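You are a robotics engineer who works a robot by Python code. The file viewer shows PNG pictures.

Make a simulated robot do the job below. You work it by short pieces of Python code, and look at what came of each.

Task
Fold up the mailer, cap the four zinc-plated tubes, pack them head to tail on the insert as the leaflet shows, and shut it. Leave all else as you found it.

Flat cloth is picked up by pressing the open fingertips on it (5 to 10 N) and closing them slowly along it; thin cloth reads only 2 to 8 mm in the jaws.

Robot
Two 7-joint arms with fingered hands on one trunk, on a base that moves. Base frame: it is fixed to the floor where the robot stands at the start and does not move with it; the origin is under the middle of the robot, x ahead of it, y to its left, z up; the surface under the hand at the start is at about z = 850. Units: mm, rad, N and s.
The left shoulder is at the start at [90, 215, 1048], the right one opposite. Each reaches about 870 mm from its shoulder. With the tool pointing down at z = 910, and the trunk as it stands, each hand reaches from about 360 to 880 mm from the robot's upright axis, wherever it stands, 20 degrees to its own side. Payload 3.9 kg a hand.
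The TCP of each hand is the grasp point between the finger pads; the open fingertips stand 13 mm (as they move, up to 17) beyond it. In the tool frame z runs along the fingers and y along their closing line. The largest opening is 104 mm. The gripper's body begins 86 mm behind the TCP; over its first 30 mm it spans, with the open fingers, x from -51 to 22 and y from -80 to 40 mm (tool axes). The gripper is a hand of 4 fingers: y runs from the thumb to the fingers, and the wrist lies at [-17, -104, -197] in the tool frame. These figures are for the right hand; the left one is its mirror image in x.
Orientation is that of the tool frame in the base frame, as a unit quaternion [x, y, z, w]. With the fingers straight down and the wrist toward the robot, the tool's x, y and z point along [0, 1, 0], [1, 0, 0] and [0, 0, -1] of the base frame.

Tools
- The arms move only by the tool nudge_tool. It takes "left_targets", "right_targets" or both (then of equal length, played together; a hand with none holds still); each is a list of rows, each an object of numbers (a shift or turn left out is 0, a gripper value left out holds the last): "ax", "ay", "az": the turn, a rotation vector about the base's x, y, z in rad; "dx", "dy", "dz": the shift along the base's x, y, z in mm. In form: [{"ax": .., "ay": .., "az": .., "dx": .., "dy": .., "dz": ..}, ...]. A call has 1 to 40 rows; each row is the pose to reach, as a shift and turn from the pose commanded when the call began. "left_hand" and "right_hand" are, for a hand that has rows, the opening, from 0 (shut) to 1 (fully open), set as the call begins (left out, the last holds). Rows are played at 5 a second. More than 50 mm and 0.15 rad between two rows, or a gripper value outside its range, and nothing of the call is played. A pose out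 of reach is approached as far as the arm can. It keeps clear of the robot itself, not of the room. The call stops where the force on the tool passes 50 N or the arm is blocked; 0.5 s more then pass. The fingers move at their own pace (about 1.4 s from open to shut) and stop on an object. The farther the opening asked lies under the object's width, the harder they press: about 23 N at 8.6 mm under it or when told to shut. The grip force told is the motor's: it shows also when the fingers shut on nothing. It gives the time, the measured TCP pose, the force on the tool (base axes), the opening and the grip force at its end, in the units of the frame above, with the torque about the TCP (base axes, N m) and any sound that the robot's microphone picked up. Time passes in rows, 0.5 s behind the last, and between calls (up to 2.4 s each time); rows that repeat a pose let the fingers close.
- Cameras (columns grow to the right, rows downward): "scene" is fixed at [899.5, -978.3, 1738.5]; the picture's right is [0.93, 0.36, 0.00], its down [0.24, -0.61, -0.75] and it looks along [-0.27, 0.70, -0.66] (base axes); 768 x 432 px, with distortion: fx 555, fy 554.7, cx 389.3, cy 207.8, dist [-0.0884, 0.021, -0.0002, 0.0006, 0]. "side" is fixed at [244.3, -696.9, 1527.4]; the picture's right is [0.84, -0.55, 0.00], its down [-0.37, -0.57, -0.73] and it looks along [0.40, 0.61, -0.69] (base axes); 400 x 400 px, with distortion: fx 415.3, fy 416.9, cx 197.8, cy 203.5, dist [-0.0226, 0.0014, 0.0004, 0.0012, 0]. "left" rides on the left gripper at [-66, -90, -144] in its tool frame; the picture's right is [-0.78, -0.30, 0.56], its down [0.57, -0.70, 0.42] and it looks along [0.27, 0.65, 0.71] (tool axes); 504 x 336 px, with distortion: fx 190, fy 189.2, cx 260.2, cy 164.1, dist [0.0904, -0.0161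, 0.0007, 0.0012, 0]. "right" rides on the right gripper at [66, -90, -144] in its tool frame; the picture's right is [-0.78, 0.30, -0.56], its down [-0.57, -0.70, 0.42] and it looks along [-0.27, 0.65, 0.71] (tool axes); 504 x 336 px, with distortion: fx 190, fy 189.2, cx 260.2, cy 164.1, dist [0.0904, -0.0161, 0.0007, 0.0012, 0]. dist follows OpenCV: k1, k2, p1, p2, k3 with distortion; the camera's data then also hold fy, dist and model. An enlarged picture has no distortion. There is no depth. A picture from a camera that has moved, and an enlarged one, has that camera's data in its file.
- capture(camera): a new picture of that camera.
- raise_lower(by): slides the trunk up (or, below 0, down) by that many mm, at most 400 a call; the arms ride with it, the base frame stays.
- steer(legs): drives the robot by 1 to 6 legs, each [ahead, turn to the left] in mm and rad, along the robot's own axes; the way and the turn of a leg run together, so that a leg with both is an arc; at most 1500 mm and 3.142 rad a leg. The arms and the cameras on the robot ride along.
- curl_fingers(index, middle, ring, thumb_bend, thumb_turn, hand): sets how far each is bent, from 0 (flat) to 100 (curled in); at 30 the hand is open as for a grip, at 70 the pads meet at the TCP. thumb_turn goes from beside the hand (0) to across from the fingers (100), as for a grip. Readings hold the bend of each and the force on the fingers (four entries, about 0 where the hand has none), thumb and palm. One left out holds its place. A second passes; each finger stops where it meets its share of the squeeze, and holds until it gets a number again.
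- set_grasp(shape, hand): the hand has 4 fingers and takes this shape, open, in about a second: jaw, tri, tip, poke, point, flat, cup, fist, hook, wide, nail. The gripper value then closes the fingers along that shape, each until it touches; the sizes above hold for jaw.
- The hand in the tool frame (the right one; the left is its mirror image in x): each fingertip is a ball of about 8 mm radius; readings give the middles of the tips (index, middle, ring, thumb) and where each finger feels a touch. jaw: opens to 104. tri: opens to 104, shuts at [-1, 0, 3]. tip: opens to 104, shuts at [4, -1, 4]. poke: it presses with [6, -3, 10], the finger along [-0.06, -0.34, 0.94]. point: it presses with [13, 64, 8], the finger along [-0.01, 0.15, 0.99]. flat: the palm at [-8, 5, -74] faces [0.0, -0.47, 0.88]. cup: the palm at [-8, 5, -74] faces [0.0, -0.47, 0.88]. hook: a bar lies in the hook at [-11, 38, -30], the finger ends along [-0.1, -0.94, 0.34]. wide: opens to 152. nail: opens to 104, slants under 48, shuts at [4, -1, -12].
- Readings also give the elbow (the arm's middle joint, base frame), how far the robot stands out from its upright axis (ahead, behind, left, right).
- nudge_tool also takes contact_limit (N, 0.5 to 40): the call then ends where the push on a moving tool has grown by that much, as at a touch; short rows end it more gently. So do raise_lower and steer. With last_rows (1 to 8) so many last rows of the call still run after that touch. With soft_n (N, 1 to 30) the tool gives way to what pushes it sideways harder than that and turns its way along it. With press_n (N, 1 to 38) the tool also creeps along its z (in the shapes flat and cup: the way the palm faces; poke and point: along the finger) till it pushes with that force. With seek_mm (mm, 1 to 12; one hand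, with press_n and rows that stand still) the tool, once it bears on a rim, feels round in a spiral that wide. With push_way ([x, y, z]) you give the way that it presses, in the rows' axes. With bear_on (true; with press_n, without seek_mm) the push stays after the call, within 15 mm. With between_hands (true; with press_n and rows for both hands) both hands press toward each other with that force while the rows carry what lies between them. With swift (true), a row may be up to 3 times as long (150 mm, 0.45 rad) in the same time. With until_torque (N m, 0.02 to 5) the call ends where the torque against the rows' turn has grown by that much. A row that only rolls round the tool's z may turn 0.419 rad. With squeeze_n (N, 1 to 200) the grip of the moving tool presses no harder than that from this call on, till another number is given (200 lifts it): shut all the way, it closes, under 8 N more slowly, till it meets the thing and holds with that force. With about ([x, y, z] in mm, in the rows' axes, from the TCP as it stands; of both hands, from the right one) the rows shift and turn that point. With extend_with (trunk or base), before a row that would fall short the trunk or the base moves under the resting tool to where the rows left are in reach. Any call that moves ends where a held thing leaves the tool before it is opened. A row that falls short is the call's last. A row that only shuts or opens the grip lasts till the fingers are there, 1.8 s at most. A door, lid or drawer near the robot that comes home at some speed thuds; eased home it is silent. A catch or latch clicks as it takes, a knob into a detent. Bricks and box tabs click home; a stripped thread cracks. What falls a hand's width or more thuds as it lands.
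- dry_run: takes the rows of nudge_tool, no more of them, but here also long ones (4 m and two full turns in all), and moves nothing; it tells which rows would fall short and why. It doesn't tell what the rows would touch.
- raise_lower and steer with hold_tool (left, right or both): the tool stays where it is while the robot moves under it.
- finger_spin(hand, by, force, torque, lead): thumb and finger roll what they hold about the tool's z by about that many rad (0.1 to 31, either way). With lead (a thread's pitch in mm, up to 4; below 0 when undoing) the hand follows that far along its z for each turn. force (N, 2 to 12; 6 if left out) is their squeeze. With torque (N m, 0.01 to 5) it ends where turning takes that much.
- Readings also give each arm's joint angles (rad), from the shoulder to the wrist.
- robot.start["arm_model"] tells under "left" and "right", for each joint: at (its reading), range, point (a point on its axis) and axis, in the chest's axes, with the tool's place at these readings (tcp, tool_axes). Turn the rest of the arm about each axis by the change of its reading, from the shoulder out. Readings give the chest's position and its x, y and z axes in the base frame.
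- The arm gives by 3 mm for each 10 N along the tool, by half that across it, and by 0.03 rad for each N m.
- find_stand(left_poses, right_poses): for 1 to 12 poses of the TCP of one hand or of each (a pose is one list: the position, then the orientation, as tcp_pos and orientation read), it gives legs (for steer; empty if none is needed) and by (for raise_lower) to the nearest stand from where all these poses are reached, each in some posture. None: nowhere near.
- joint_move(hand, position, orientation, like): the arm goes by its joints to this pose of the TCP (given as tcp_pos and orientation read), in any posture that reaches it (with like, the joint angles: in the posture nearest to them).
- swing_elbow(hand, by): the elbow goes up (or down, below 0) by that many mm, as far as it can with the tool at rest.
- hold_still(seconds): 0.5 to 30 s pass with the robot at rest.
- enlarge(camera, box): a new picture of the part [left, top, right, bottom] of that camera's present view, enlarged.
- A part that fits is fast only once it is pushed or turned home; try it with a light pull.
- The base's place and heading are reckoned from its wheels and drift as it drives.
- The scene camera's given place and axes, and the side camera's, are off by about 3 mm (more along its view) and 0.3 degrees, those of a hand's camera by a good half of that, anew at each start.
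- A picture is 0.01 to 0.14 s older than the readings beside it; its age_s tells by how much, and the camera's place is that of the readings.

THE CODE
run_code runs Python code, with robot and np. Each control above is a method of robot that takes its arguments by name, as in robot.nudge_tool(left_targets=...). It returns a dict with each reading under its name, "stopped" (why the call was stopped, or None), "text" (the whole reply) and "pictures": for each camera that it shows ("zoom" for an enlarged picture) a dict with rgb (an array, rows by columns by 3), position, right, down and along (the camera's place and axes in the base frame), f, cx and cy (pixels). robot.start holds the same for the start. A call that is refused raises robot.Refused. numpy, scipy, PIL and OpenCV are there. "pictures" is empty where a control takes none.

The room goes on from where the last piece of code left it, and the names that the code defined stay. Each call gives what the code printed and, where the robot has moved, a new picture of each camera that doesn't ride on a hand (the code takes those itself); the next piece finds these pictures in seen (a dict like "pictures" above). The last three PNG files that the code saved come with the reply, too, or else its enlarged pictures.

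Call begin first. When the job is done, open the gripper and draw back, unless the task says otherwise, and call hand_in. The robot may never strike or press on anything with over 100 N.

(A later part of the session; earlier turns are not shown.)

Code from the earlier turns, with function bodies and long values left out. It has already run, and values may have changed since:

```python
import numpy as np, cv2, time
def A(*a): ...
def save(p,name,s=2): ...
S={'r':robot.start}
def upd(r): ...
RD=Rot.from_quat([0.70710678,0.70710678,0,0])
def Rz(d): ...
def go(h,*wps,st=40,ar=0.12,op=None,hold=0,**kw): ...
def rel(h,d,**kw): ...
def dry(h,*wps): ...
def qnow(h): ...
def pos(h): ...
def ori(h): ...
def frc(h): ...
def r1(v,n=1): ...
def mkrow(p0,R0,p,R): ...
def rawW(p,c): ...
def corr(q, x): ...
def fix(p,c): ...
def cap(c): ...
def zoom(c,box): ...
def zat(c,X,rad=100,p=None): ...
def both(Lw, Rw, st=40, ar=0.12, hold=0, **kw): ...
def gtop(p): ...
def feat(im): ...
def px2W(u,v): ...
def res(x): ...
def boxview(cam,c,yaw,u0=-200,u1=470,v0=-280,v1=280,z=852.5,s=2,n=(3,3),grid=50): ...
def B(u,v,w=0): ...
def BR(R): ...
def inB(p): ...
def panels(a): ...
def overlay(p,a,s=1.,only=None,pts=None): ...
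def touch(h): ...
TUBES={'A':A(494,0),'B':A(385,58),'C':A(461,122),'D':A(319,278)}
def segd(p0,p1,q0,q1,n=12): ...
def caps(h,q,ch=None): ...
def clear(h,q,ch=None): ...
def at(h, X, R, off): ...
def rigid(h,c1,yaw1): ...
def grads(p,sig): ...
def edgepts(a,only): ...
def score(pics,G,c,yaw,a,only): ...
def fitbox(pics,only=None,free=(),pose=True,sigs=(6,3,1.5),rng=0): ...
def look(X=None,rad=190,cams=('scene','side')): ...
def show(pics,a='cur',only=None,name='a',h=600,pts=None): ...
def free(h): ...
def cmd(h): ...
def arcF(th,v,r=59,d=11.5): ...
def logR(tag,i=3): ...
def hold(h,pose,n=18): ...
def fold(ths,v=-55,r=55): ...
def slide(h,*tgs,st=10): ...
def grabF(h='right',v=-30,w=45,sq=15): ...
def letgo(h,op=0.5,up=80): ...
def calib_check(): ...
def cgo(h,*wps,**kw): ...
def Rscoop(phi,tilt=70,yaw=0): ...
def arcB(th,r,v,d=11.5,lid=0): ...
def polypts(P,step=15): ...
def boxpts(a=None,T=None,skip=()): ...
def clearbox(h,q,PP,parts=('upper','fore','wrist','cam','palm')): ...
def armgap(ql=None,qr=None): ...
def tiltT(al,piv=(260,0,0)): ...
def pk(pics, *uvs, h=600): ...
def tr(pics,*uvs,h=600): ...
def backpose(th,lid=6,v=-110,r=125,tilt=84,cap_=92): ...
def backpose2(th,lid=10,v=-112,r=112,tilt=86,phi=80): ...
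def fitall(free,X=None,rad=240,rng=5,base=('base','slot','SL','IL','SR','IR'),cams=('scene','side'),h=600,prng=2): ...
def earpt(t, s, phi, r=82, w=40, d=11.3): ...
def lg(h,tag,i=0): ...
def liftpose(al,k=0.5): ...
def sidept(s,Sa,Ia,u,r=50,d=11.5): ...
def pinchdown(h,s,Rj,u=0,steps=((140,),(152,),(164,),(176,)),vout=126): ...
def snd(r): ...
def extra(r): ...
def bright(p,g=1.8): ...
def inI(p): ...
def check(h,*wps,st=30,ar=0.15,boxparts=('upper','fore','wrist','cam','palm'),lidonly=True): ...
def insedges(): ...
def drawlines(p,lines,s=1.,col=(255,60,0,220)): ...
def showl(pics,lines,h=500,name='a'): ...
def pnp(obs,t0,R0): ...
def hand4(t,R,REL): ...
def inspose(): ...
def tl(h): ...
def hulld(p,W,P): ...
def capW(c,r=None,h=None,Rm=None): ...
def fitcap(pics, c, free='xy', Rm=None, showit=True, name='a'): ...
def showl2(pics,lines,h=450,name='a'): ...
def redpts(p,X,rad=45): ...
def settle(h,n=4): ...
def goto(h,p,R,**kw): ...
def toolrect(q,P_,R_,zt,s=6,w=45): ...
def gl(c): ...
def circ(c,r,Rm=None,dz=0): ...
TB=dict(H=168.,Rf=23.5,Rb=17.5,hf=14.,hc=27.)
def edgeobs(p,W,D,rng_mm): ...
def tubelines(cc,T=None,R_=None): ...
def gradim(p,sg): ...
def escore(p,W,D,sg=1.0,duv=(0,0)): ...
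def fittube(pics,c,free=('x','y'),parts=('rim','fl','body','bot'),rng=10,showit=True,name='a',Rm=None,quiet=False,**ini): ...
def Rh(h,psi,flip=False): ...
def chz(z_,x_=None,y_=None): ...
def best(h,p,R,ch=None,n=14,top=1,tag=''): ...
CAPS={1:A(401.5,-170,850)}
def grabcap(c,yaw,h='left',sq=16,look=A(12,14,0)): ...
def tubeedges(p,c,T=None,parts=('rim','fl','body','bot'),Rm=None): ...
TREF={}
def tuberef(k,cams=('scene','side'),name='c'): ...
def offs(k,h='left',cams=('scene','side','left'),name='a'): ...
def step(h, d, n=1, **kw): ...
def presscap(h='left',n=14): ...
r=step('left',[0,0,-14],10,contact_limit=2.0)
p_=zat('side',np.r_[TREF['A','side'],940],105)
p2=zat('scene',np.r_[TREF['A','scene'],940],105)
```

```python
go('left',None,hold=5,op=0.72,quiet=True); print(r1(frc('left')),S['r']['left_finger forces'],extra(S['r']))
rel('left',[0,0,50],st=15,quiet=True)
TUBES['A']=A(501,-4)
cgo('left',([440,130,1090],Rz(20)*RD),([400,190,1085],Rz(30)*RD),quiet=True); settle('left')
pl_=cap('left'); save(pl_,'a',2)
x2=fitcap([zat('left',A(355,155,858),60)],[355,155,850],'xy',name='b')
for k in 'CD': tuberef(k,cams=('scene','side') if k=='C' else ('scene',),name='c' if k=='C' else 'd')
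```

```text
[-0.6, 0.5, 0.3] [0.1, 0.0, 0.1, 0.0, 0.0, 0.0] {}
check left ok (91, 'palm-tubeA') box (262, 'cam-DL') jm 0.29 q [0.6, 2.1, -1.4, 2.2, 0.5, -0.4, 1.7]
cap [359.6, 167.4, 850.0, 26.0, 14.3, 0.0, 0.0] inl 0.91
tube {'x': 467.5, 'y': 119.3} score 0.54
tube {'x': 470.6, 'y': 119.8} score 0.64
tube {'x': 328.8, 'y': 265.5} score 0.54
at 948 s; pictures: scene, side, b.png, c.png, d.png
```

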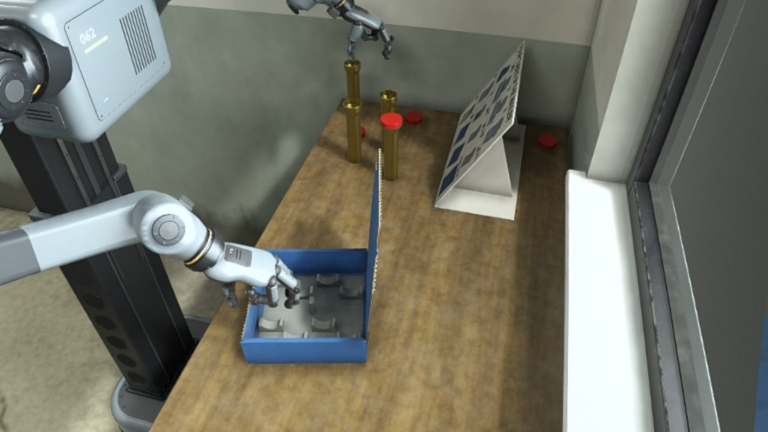

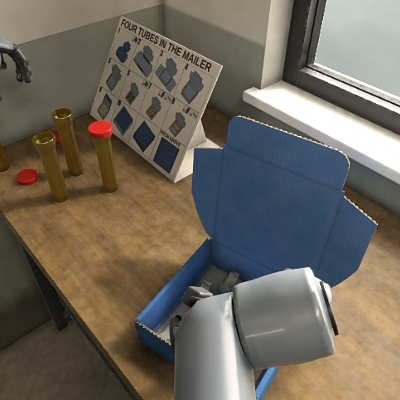

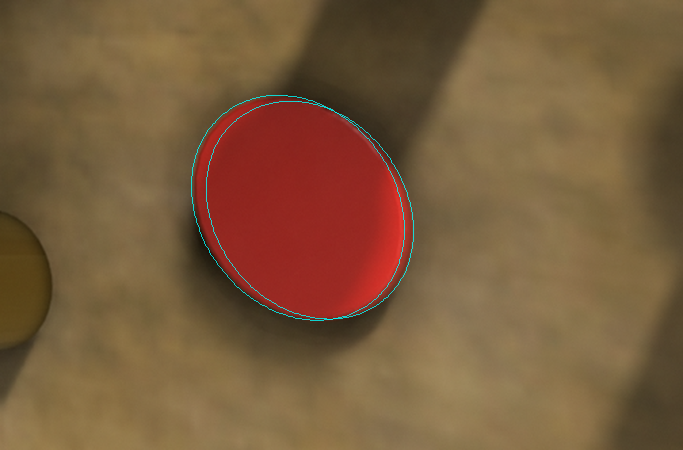

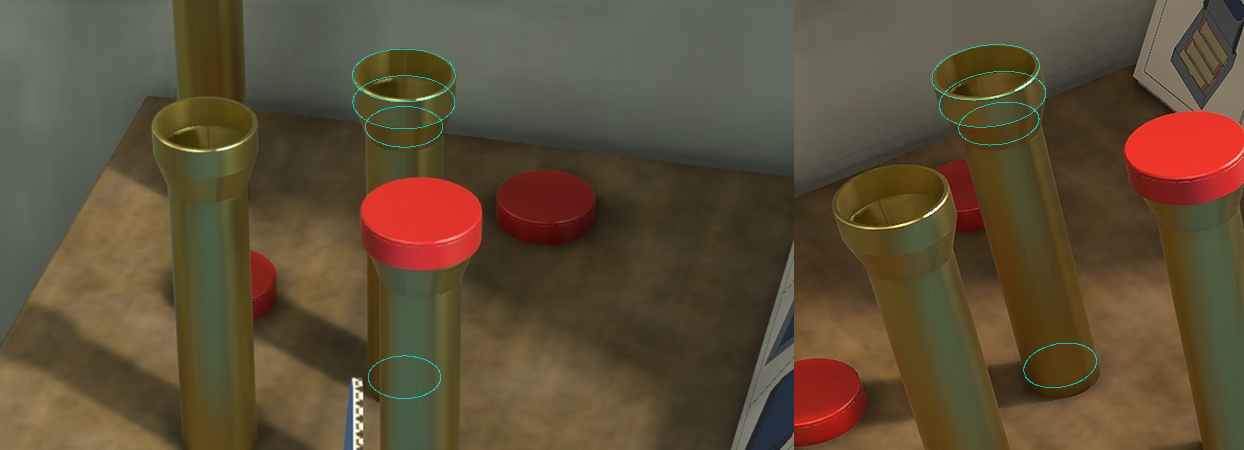

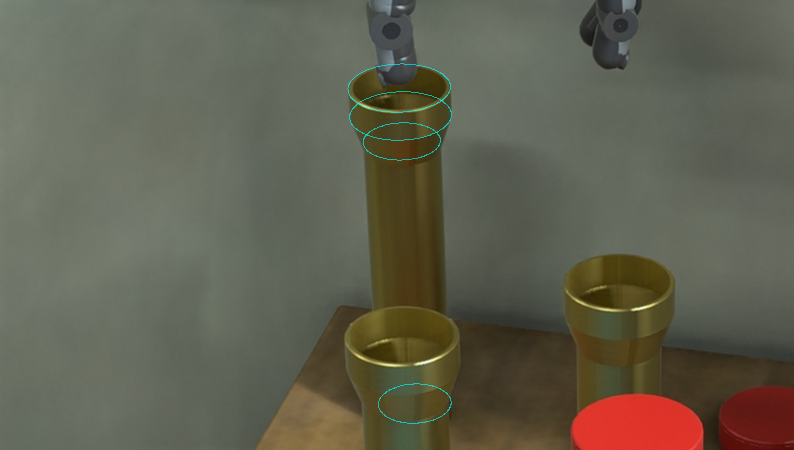

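```python
TB.update(H=174.5,hf=16.,hc=30.)
for k in 'BC':
    p_=zat('side',np.r_[TUBES[k],940],105); T_=fittube([p_],TUBES[k],rng=7,showit=False); fittube([p_],[T_['x'],T_['y']],free=('x','y','H','Rb','Rf'),rng=0,showit=False)
pD=zat('left',np.r_[TUBES['D'],950],130); pC=zat('left',np.r_[TUBES['C'],950],110);  pB=zat('left',np.r_[TUBES['B'],950],110)
ims=[]
for k,p_ in (('B',pB),('C',pC),('D',pD)):
    T_=fittube([p_],TUBES[k],rng=10,showit=False); ims.append(drawlines(p_,tubelines(A(T_['x'],T_['y'],850)),400/p_['rgb'].shape[0],col=(0,255,255,160)))
hh=min(i.shape[0] for i in ims); save(np.hstack([i[:hh] for i in ims]),'a',1); save(cap('left'),'b',2)
```

```text
tube {'x': 391.2, 'y': 49.0} score 0.67
tube {'x': 391.2, 'y': 49.2, 'H': 174.1, 'Rb': 17.7, 'Rf': 23.6} score 0.67
tube {'x': 467.3, 'y': 111.2} score 0.7
tube {'x': 467.4, 'y': 111.6, 'H': 174.1, 'Rb': 17.8, 'Rf': 23.2} score 0.71
tube {'x': 390.3, 'y': 49.3} score 0.5
tube {'x': 466.0, 'y': 111.7} score 0.61
tube {'x': 329.9, 'y': 255.9} score 0.47
at 948 s; pictures: a.png, b.png
```

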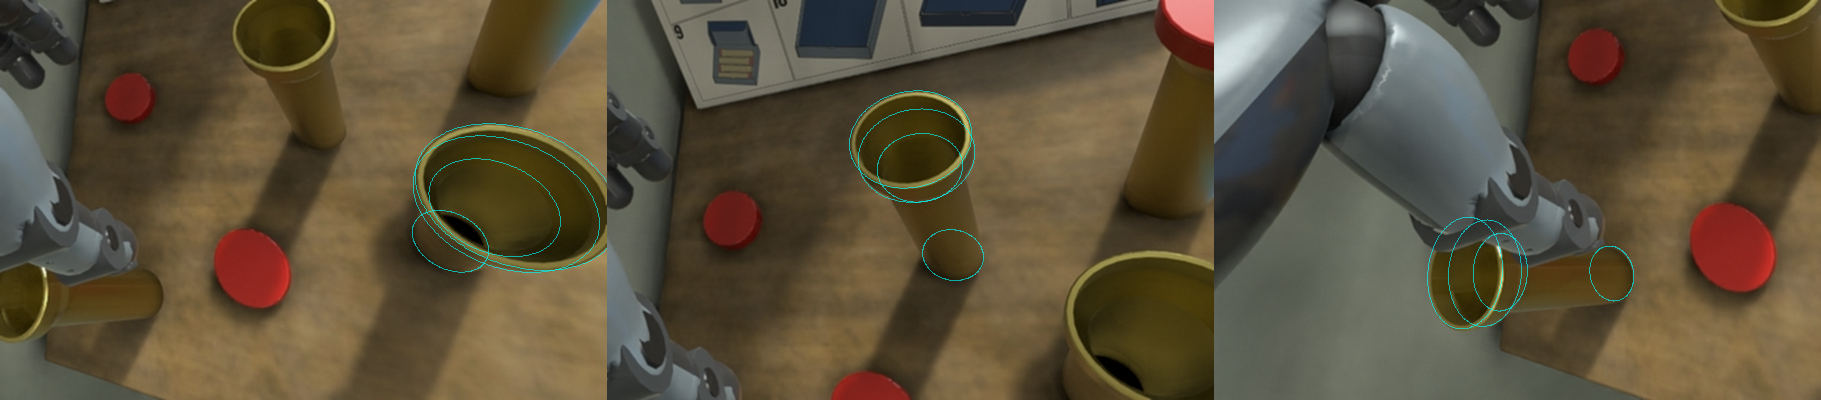

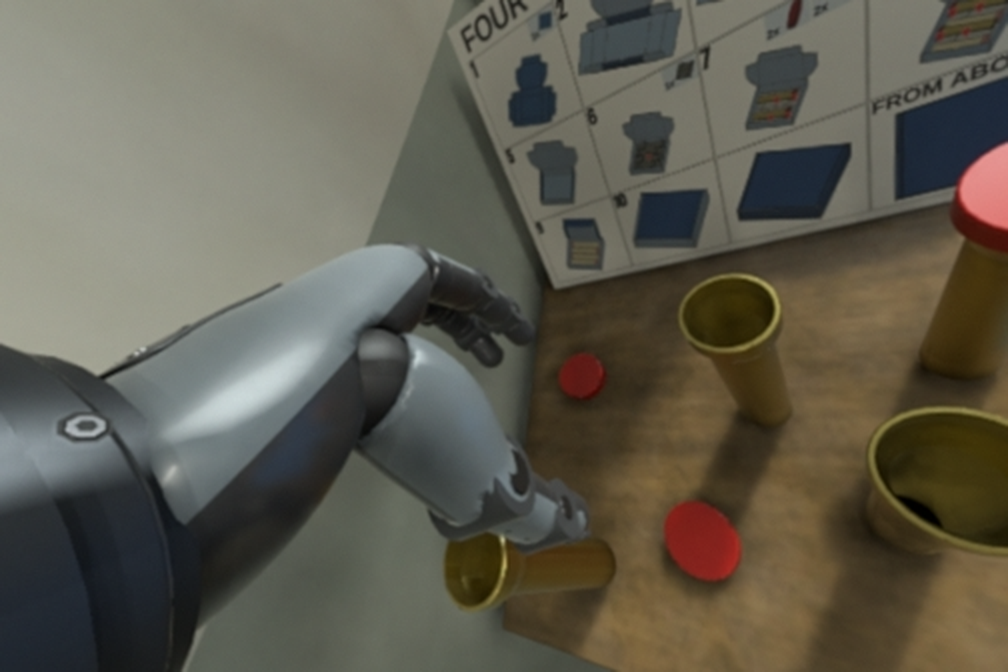

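```python
TB.update(H=174.,Rb=17.7,Rf=23.4)
TUBES.update(B=A(390.5,49.3),C=A(466.3,111.7),D=A(330,256))
tuberef('C',name='c'); 
CAPS[2]=A(359.6,167.4,850); Rk=Rz(20)*RD
cgo('left',([366,167,1070],Rk),quiet=True); settle('left')
check('left',([366,167,905],Rk),([360,167,863],Rk))
go('left',([366,167,980],Rk),st=20,quiet=True); settle('left'); print(r1(pos('left')))
save(zat('scene',A(350,200,980),170),'a',1.3); save(zat('side',A(350,200,980),170),'b',1.5)
```

```text
tube {'x': 469.5, 'y': 111.2} score 0.56
tube {'x': 467.3, 'y': 111.4} score 0.71
check left ok (101, 'palm-tubeD') box (1000000000.0, '') jm 0.31 q [0.7, 2.2, -1.6, 2.2, 0.2, -0.3, 1.9]
check left ok (13, 'palm-tubeD') box (1000000000.0, '') jm 0.14 q [0.7, 1.6, -1.9, 1.6, -0.8, -0.4, 2.9]
[369.4, 168.0, 978.0]
at 953 s; pictures: scene, side, c.png, a.png, b.png
```

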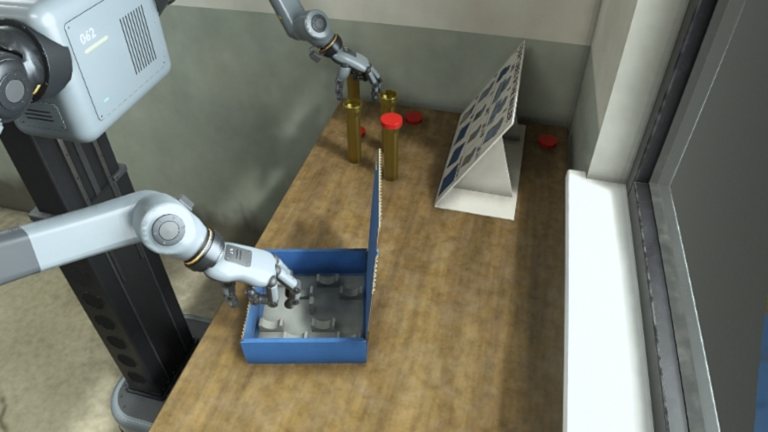

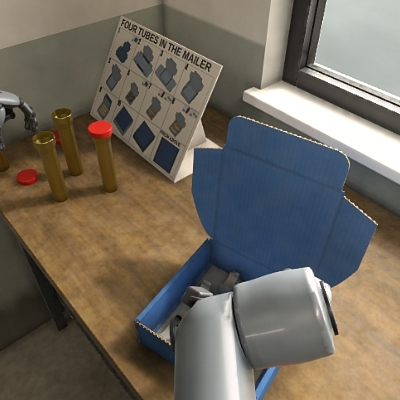

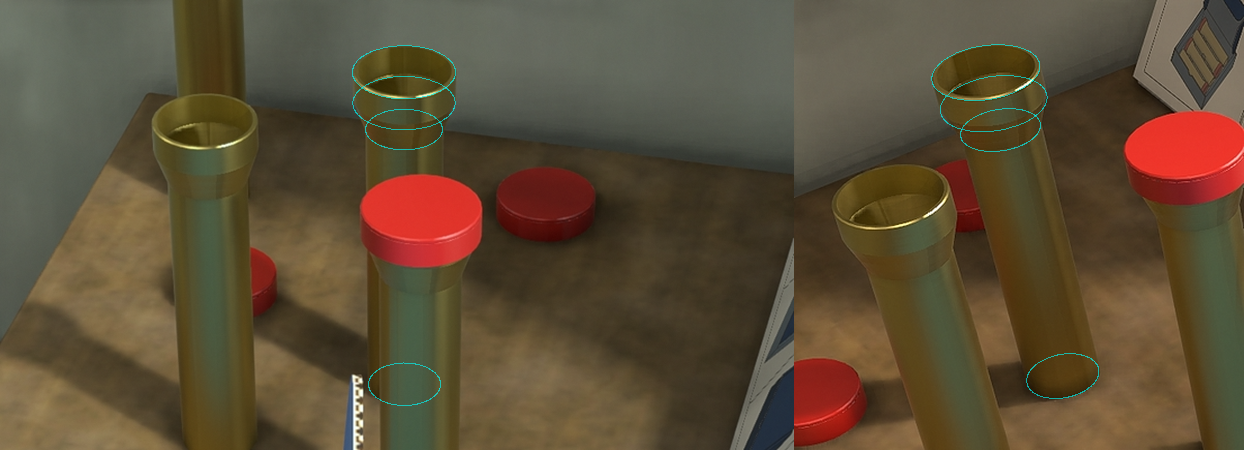

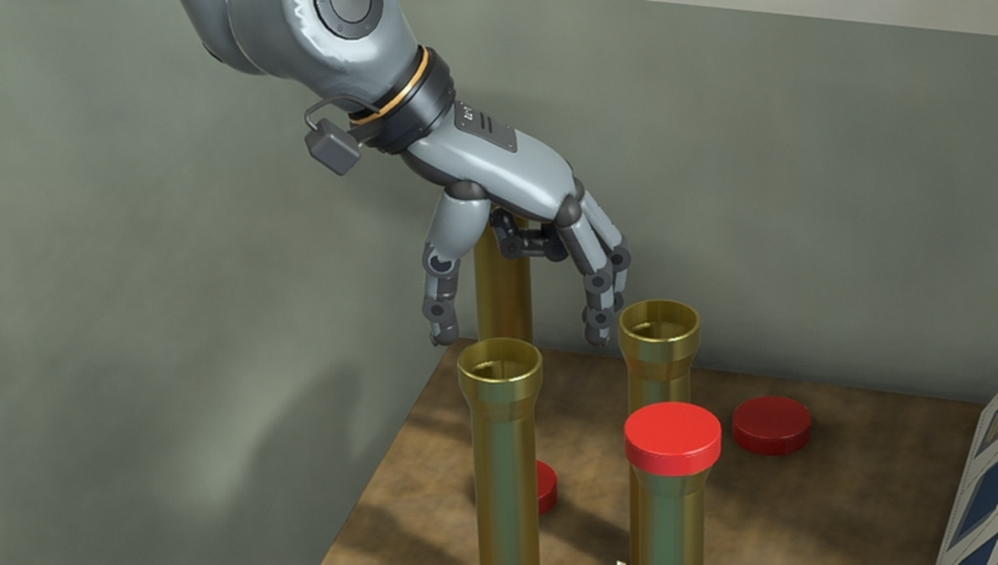

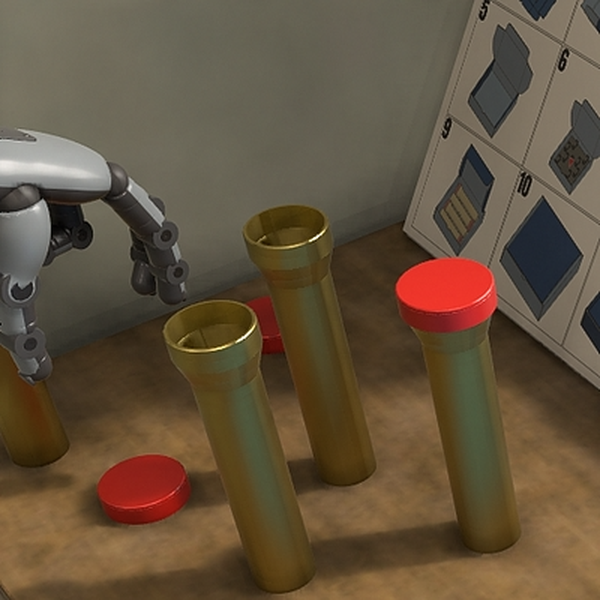

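```python
print(r1(qnow('left'),2)); dry('left',([366,167,905],Rk),([360,167,862],Rk))
zc=grabcap(CAPS[2],20,look=A(9,-2,0))
print(r1(qnow('left'),2))
go('left',([360,165,1075],Rk),st=25,quiet=True); settle('left')
tuberef('D',cams=('scene',),name='b')
```

```text
[0.82, 1.94, -1.9, 1.94, -0.4, -0.29, 2.38]
every row is in reach
left fingertips at the last pose, as now bent (base frame): [[377.0, 224.0, 858.0], [367.0, 244.0, 858.0], [312.0, 237.0, 916.0], [291.0, 192.0, 859.0]]
check left ok (15, 'palm-tubeD') box (1000000000.0, '') jm 0.29 q [0.7, 1.7, -1.9, 1.7, -0.7, -0.3, 2.7]
cap [359.8, 167.4, 850.0, 26.0, 14.3, 0.0, 0.0] inl 0.67
check left ok (13, 'palm-tubeD') box (1000000000.0, '') jm 0.12 q [0.7, 1.6, -1.9, 1.6, -0.8, -0.4, 2.9]
goto left [359.5, 169.6, 887.8] err [-0.4, 2.3, 2.8] [0.2, -0.3, 0.0] 
down [-1.3, 0.2, 12.3] [858.1, 858.1, 916.1, 858.6] True
grip [-2.8, 0.5, 13.6] 43.0 [8.9, 7.4, 0.0, 0.1, 15.9, 0.0] [[-8.5, 24.9, 4.6], [8.7, 21.8, 4.0], None, [0.4, -27.3, 3.0]]
held 43.0 [8.8, 7.3, 0.1, 0.0, 16.0, 0.0] [[-8.6, 24.3, 4.4], [8.3, 22.2, 4.0], None, [0.7, -28.3, 2.9]] dz 13.6
[0.64, 1.71, -1.83, 1.71, -0.7, -0.33, 2.73]
tube {'x': 328.3, 'y': 265.3} score 0.52
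at 965 s; pictures: scene, side, a.png, b.png
```

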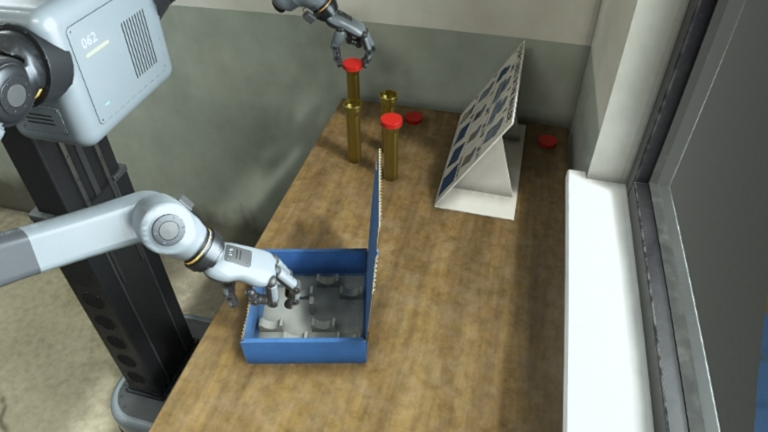

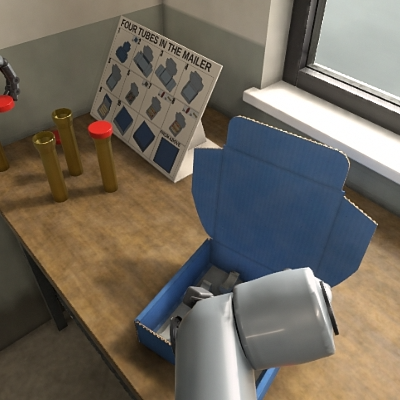

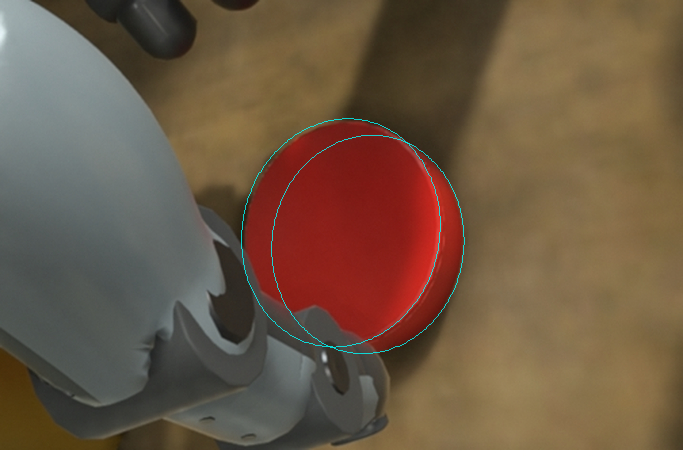

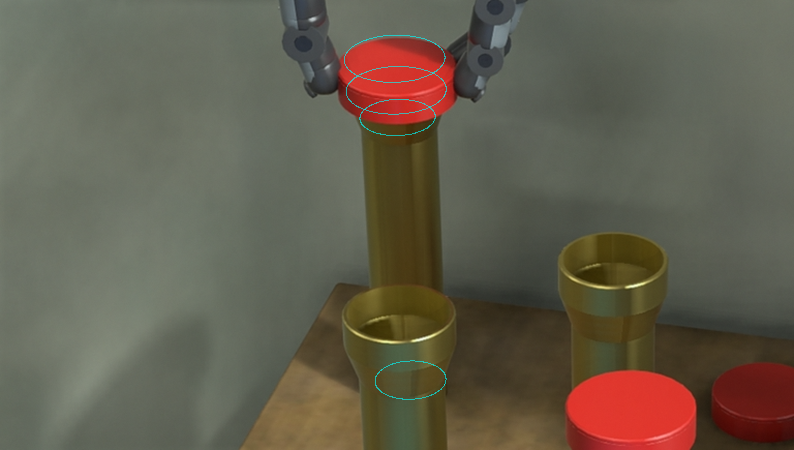

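```python
Rk=Rz(5)*RD
cgo('left',([466,112,1075],Rk),quiet=True)
goto('left',[466,112,1024+zc+14],Rk)
d=offs('C')
def centre(k,cams=('scene','side','left'),tol=0.7,n=3):
    for i in range(n):
        d=offs(k,cams=cams)
        if np.linalg.norm(d)<tol: return d
        if np.linalg.norm(d)>9: raise RuntimeError('big')
        step('left',[-d[0],-d[1],0],2); settle('left')
    return offs(k,cams=cams)
```

```text
check left ok (84, 'palm-tubeC') box (342, 'cam-DL') jm 0.31 q [0.2, 2.0, -0.8, 2.1, 0.8, -0.4, 1.2]
goto left [466.4, 112.0, 1049.7] err [0.4, 0.0, -1.9] [-0.2, 0.1, -0.0] 
cap [466.7, 111.4, 1036.1, 26.0, 14.3, 0.0, 0.0] inl 0.83
   scene tube [469.5, 111.2] cap-tube [-2.7, 0.2] across 2.61 along 0.85 n [-0.97, -0.24]
cap [465.5, 111.6, 1036.1, 26.0, 14.3, 0.0, 0.0] inl 0.73
   side tube [467.3, 111.4] cap-tube [-1.8, 0.2] across 1.73 along -0.46 n [-0.93, 0.36]
cap [465.8, 110.5, 1036.1, 26.0, 14.3, 0.0, 0.0] inl 0.56
   left tube [467.0, 112.3] cap-tube [-1.2, -1.9] across -0.59 along -2.14 n [-0.66, 0.75]
offset cap-tube [-2.32, -2.47] res [0.23, -0.44, 0.28]
at 969 s; pictures: scene, side, a.png
```

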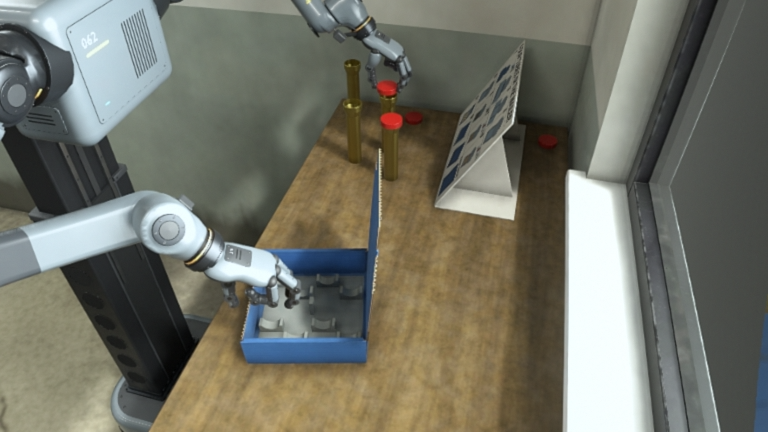

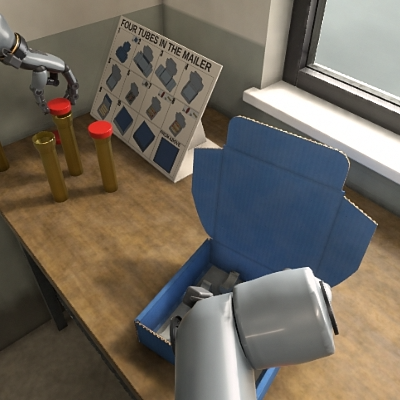

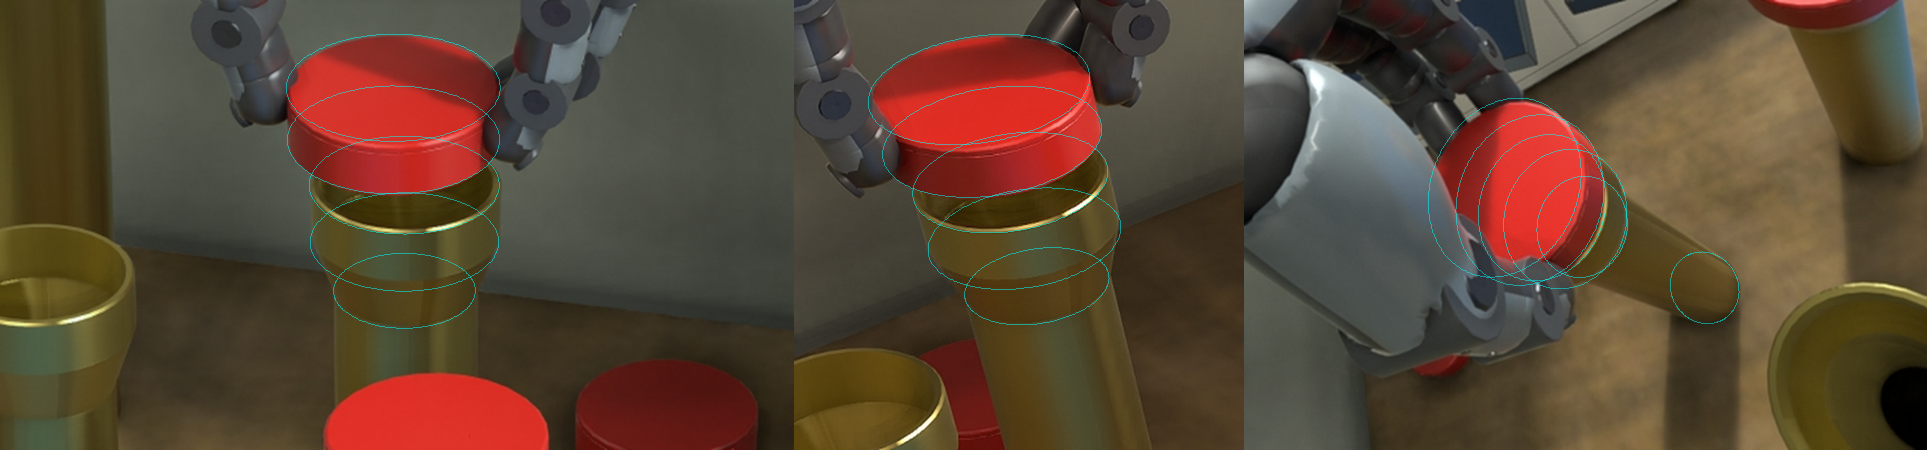

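```python
step('left',[2.2,2.0,-5],2); settle('left')
d=centre('C')
def seat(k,cams=('scene','side','left')):
    r=step('left',[0,0,-27],18,contact_limit=2.5); print(r['stopped'] is not None,r1(pos('left')),r1(frc('left')),r.get('heard'))
    if pos('left')[2]-zc<1017:
        presscap()
    else: print('NOT SEATED')
    return offs(k,cams=cams,name='b')
if np.linalg.norm(d)<1.3: seat('C')
```

```text
cap [469.9, 113.9, 1032.8, 26.0, 14.3, 0.0, 0.0] inl 0.83
   scene tube [469.5, 111.2] cap-tube [0.5, 2.7] across -1.08 along 2.47 n [-0.97, -0.23]
cap [467.9, 114.1, 1032.8, 26.0, 14.3, 0.0, 0.0] inl 0.78
   side tube [467.3, 111.4] cap-tube [0.5, 2.7] across 0.46 along 2.67 n [-0.93, 0.36]
cap [467.3, 114.8, 1032.8, 26.0, 14.3, 0.0, 0.0] inl 0.52
   left tube [466.2, 113.2] cap-tube [1.1, 1.6] across 0.44 along 1.85 n [-0.67, 0.74]
offset cap-tube [0.53, 1.45] res [0.23, -0.44, 0.28]
cap [469.4, 112.7, 1032.9, 26.0, 14.3, 0.0, 0.0] inl 0.83
   scene tube [469.5, 111.2] cap-tube [-0.1, 1.5] across -0.25 along 1.47 n [-0.97, -0.23]
cap [467.9, 112.9, 1032.9, 26.0, 14.3, 0.0, 0.0] inl 0.8
   side tube [467.3, 111.4] cap-tube [0.5, 1.5] across 0.03 along 1.6 n [-0.93, 0.36]
cap [468.6, 112.9, 1032.9, 26.0, 14.3, 0.0, 0.0] inl 0.52
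   left tube [467.8, 113.2] cap-tube [0.8, -0.3] across -0.78 along 0.4 n [-0.66, 0.75]
offset cap-tube [0.18, -0.55] res [0.21, -0.39, 0.25]
True [468.7, 112.8, 1026.6] [0.1, -0.5, 1.6] snap
press [468.7, 113.3, 1025.7] [-1.1, 1.7, 14.6] {} None [9.0, 7.5, 0.1, 0.1, 16.7, 0.0]
after [468.7, 113.3, 1025.7] [-2.1, 1.1, 14.1]
cap [469.6, 113.1, 1012.1, 26.0, 14.3, 0.0, 0.0] inl 0.75
   scene tube [469.5, 111.2] cap-tube [0.1, 1.9] across -0.53 along 1.78 n [-0.97, -0.23]
cap [468.9, 113.2, 1012.1, 26.0, 14.3, 0.0, 0.0] inl 0.75
   side tube [467.3, 111.4] cap-tube [1.6, 1.8] across -0.85 along 2.22 n [-0.93, 0.36]
cap [468.8, 111.5, 1012.1, 26.0, 14.3, 0.0, 0.0] inl 0.59
   left tube [467.3, 111.7] cap-tube [1.5, -0.2] across -1.15 along 1.04 n [-0.66, 0.75]
offset cap-tube [0.69, -0.84] res [0.05, -0.1, 0.06]
at 978 s; pictures: scene, side, a.png, b.png
```

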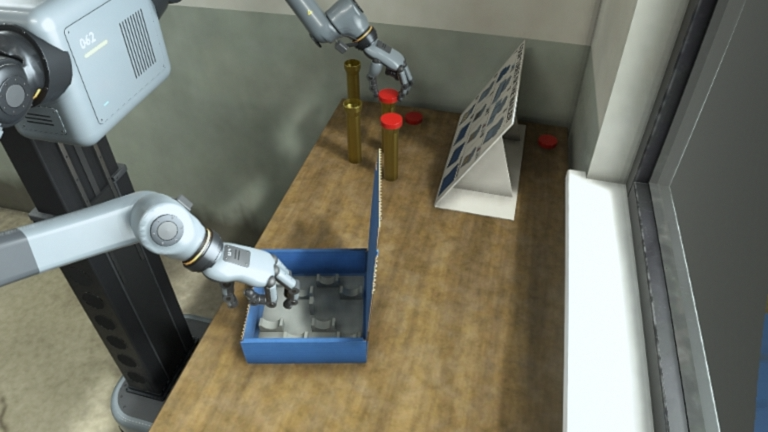

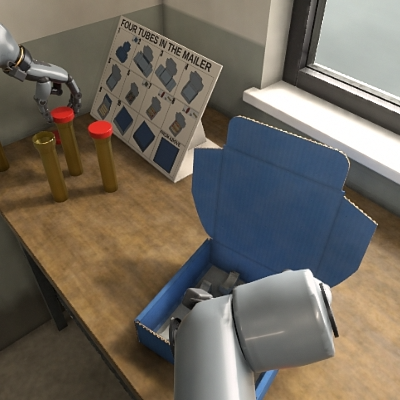

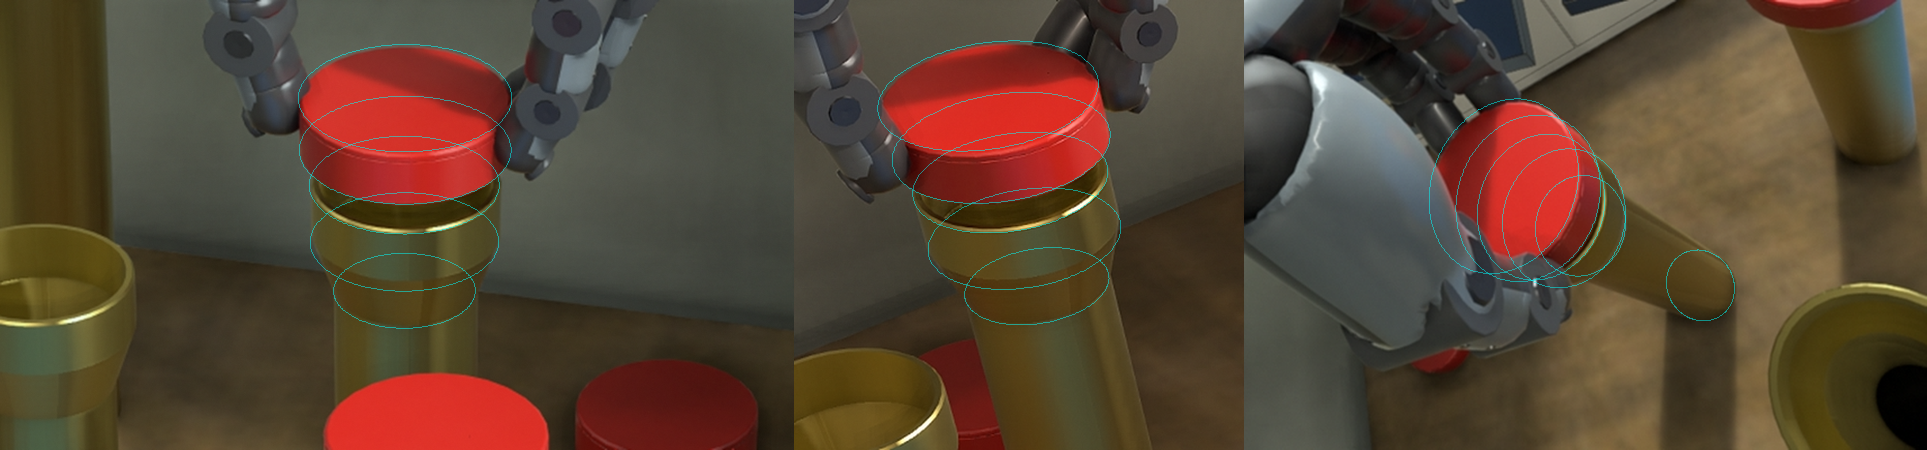

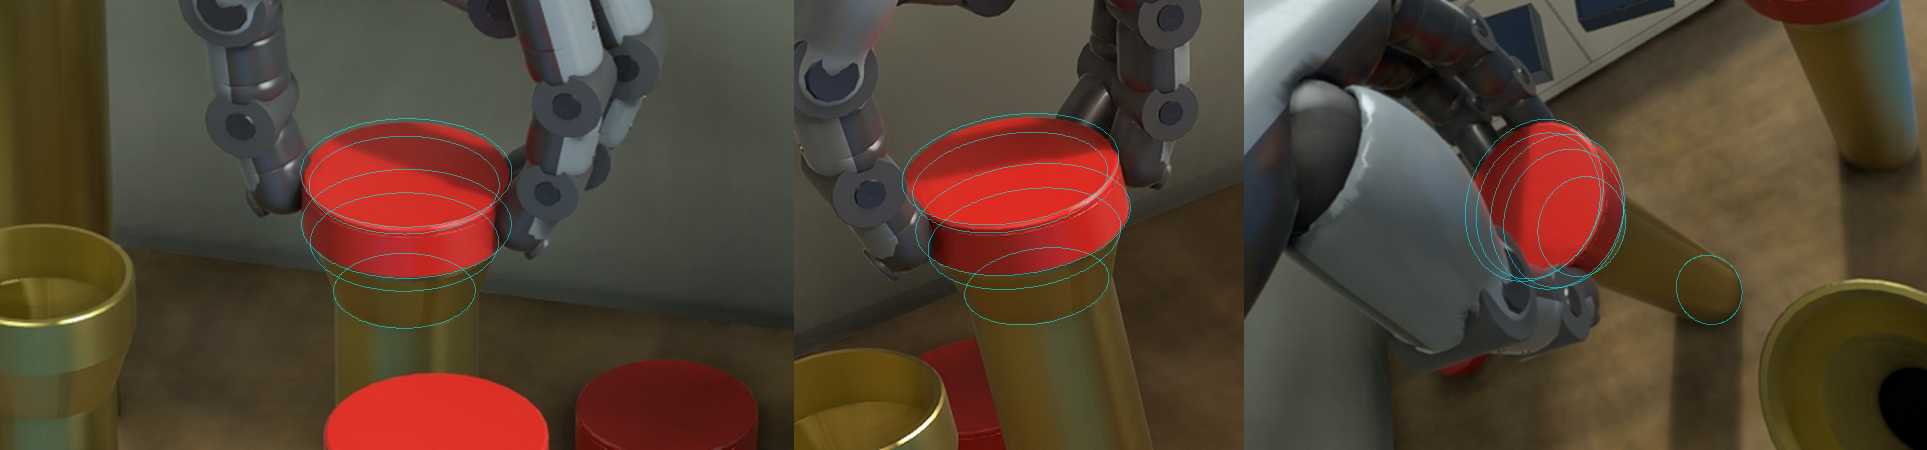

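```python
def carry(k,wps,up=25,R_=None):
    h='left'; R_=R_ or ori(h); z0=1027.
    r=step(h,[0,0,16],8); r=robot.hold_still(seconds=1); upd(r); print('weight',r['left_mean force'],r1(pos(h)))
    if r['left_mean force'][2]>-2.5: raise RuntimeError('tube not hanging')
    del TUBES[k]
    cgo(h,(np.r_[pos(h)[:2],z0+up],R_),*[(np.r_[w,z0+up],R_) for w in wps],st=12,quiet=True); settle(h); print(r1(pos(h)),r1(frc(h)))
    putdown(k,up)
def putdown(k,up):
    h='left'; step(h,[0,0,-(up-8)],4)
    r=step(h,[0,0,-18],12,contact_limit=2.0); print(r['stopped'] is not None,r1(pos(h)),r1(frc(h)))
    TUBES[k]=pos(h)[:2].copy()
    if r['stopped'] is None: raise RuntimeError('no table')
    go(h,None,hold=5,op=0.72,quiet=True); rel(h,[0,0,50],st=15,quiet=True); print(extra(S['r']))
carry('C',[(575,85),(590,-10),(570,-100),(480,-130)],R_=Rz(5)*RD)
save(zat('scene',A(450,0,950),230),'a',1.3)
```

```text
weight [0.24, 0.08, -3.21] [468.8, 113.2, 1033.1]
check left ok (95, 'palm-tubeA') box (120, 'cam-DL') jm 0.22 q [0.5, 1.3, -0.9, 2.3, 0.4, -1.2, 1.4]
[481.9, -130.2, 1049.9] [0.5, 0.5, -3.5]
True [482.1, -130.5, 1026.8] [-0.1, -0.8, -1.9]
{}
at 997 s; pictures: scene, side, a.png
```

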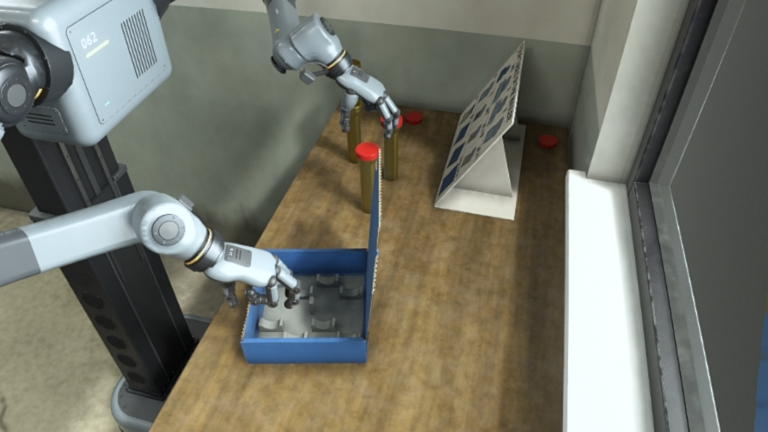

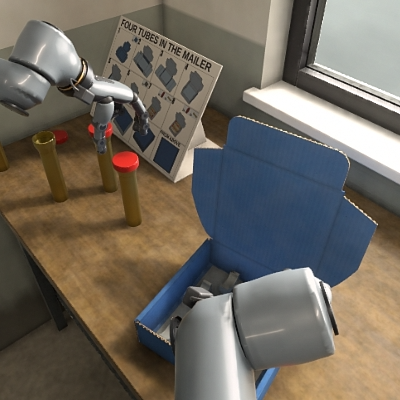

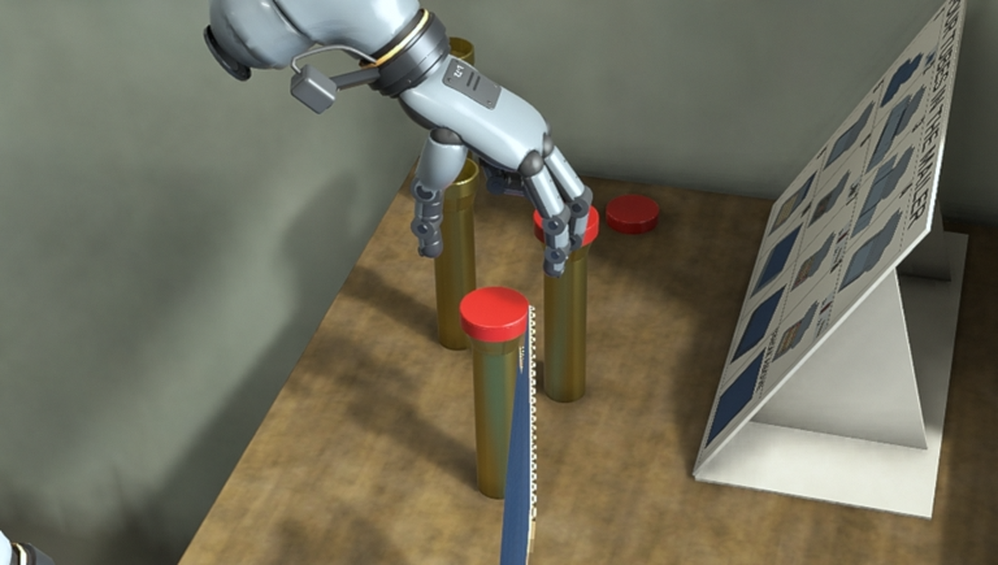

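```python
Rk=Rz(25)*RD
cgo('left',([470,100,1090],Rz(15)*RD),([345,262,1075],Rk),quiet=True); settle('left'); print(S['r']['stands out'],r1(qnow('left'),1))
p_=zat('left',np.r_[TUBES['D'],960],110); T_=fittube([p_],TUBES['D'],rng=6)
TUBES['D']=A(T_['x'],T_['y'])
```

```text
check left ok (87, 'palm-tubeD') box (157, 'palm-DL') jm 0.17 q [0.7, 2.2, -1.7, 2.0, 0.1, -0.0, 2.0]
[528.0, 240.0, 661.0, 571.0] [0.6, 2.2, -1.6, 2.0, 0.1, -0.0, 1.9]
tube {'x': 330.1, 'y': 256.5} score 0.55
at 1001 s; pictures: scene, side, a.png
```

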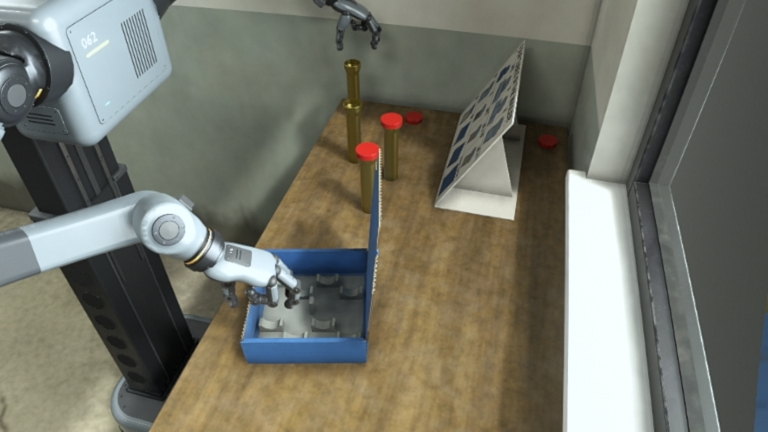

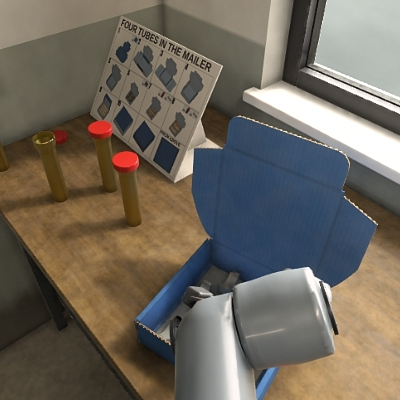

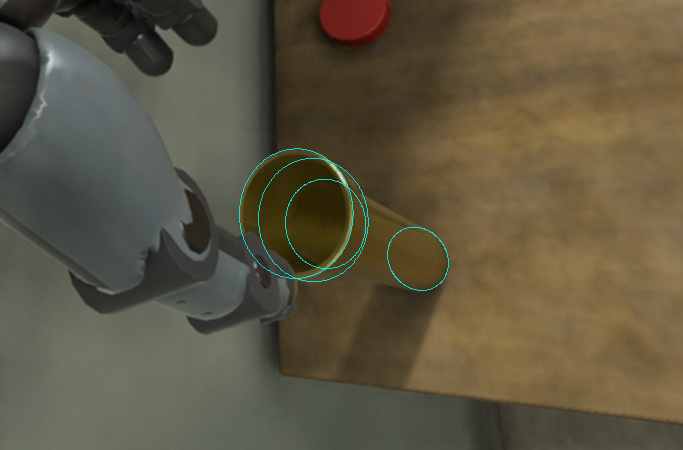

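```python
tD=TUBES['D'].copy()
goto('left',np.r_[tD+[1,0.5],1045],Rk); e=pos('left')[:2]-tD-[1,0.5]
step('left',[-e[0],-e[1],1018-pos('left')[2]],6); settle('left'); print(r1(pos('left')))
go('left',None,hold=6,op=0.0,squeeze_n=16,quiet=True); print(S['r']['left_opening'],S['r']['left_finger forces'],S['r']['left_touch'],r1(frc('left')))
z0=pos('left')[2]; step('left',[0,0,10],5); r=robot.hold_still(seconds=1); upd(r); print('weight',r['left_mean force'])
if r['left_mean force'][2]<-2.4:
    del TUBES['D']
    cgo('left',(np.r_[pos('left')[:2],z0+25],Rk),([400,200,z0+25],Rz(15)*RD),([490,115,z0+25],Rz(5)*RD),st=12,ar=0.04,quiet=True); settle('left')
    putdown('D',25)
    rel('left',[20,80,20],quiet=True); settle('left')
    tuberef('D')
```

```text
goto left [330.5, 257.8, 1044.9] err [-0.6, 0.8, -0.1] [0.3, -0.2, 0.4] 
[330.9, 254.9, 1015.5]
36.0 [8.1, 8.7, 0.1, 0.0, 16.5, 0.0] [[-7.1, 19.0, 4.0], [9.9, 19.7, 4.5], None, [1.0, -25.3, 2.9]] [0.5, -0.8, 0.5]
weight [0.03, 0.02, -2.82]
check left ok (91, 'palm-wall') box (326, 'cam-DL') jm 0.37 q [0.8, 1.8, -1.4, 2.0, 0.7, -0.4, 1.2]
True [489.1, 112.5, 1013.7] [-0.5, 0.4, -1.7]
{}
tube {'x': 487.8, 'y': 114.5} score 0.54
tube {'x': 485.8, 'y': 115.1} score 0.69
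at 1024 s; pictures: scene, side, c.png
```

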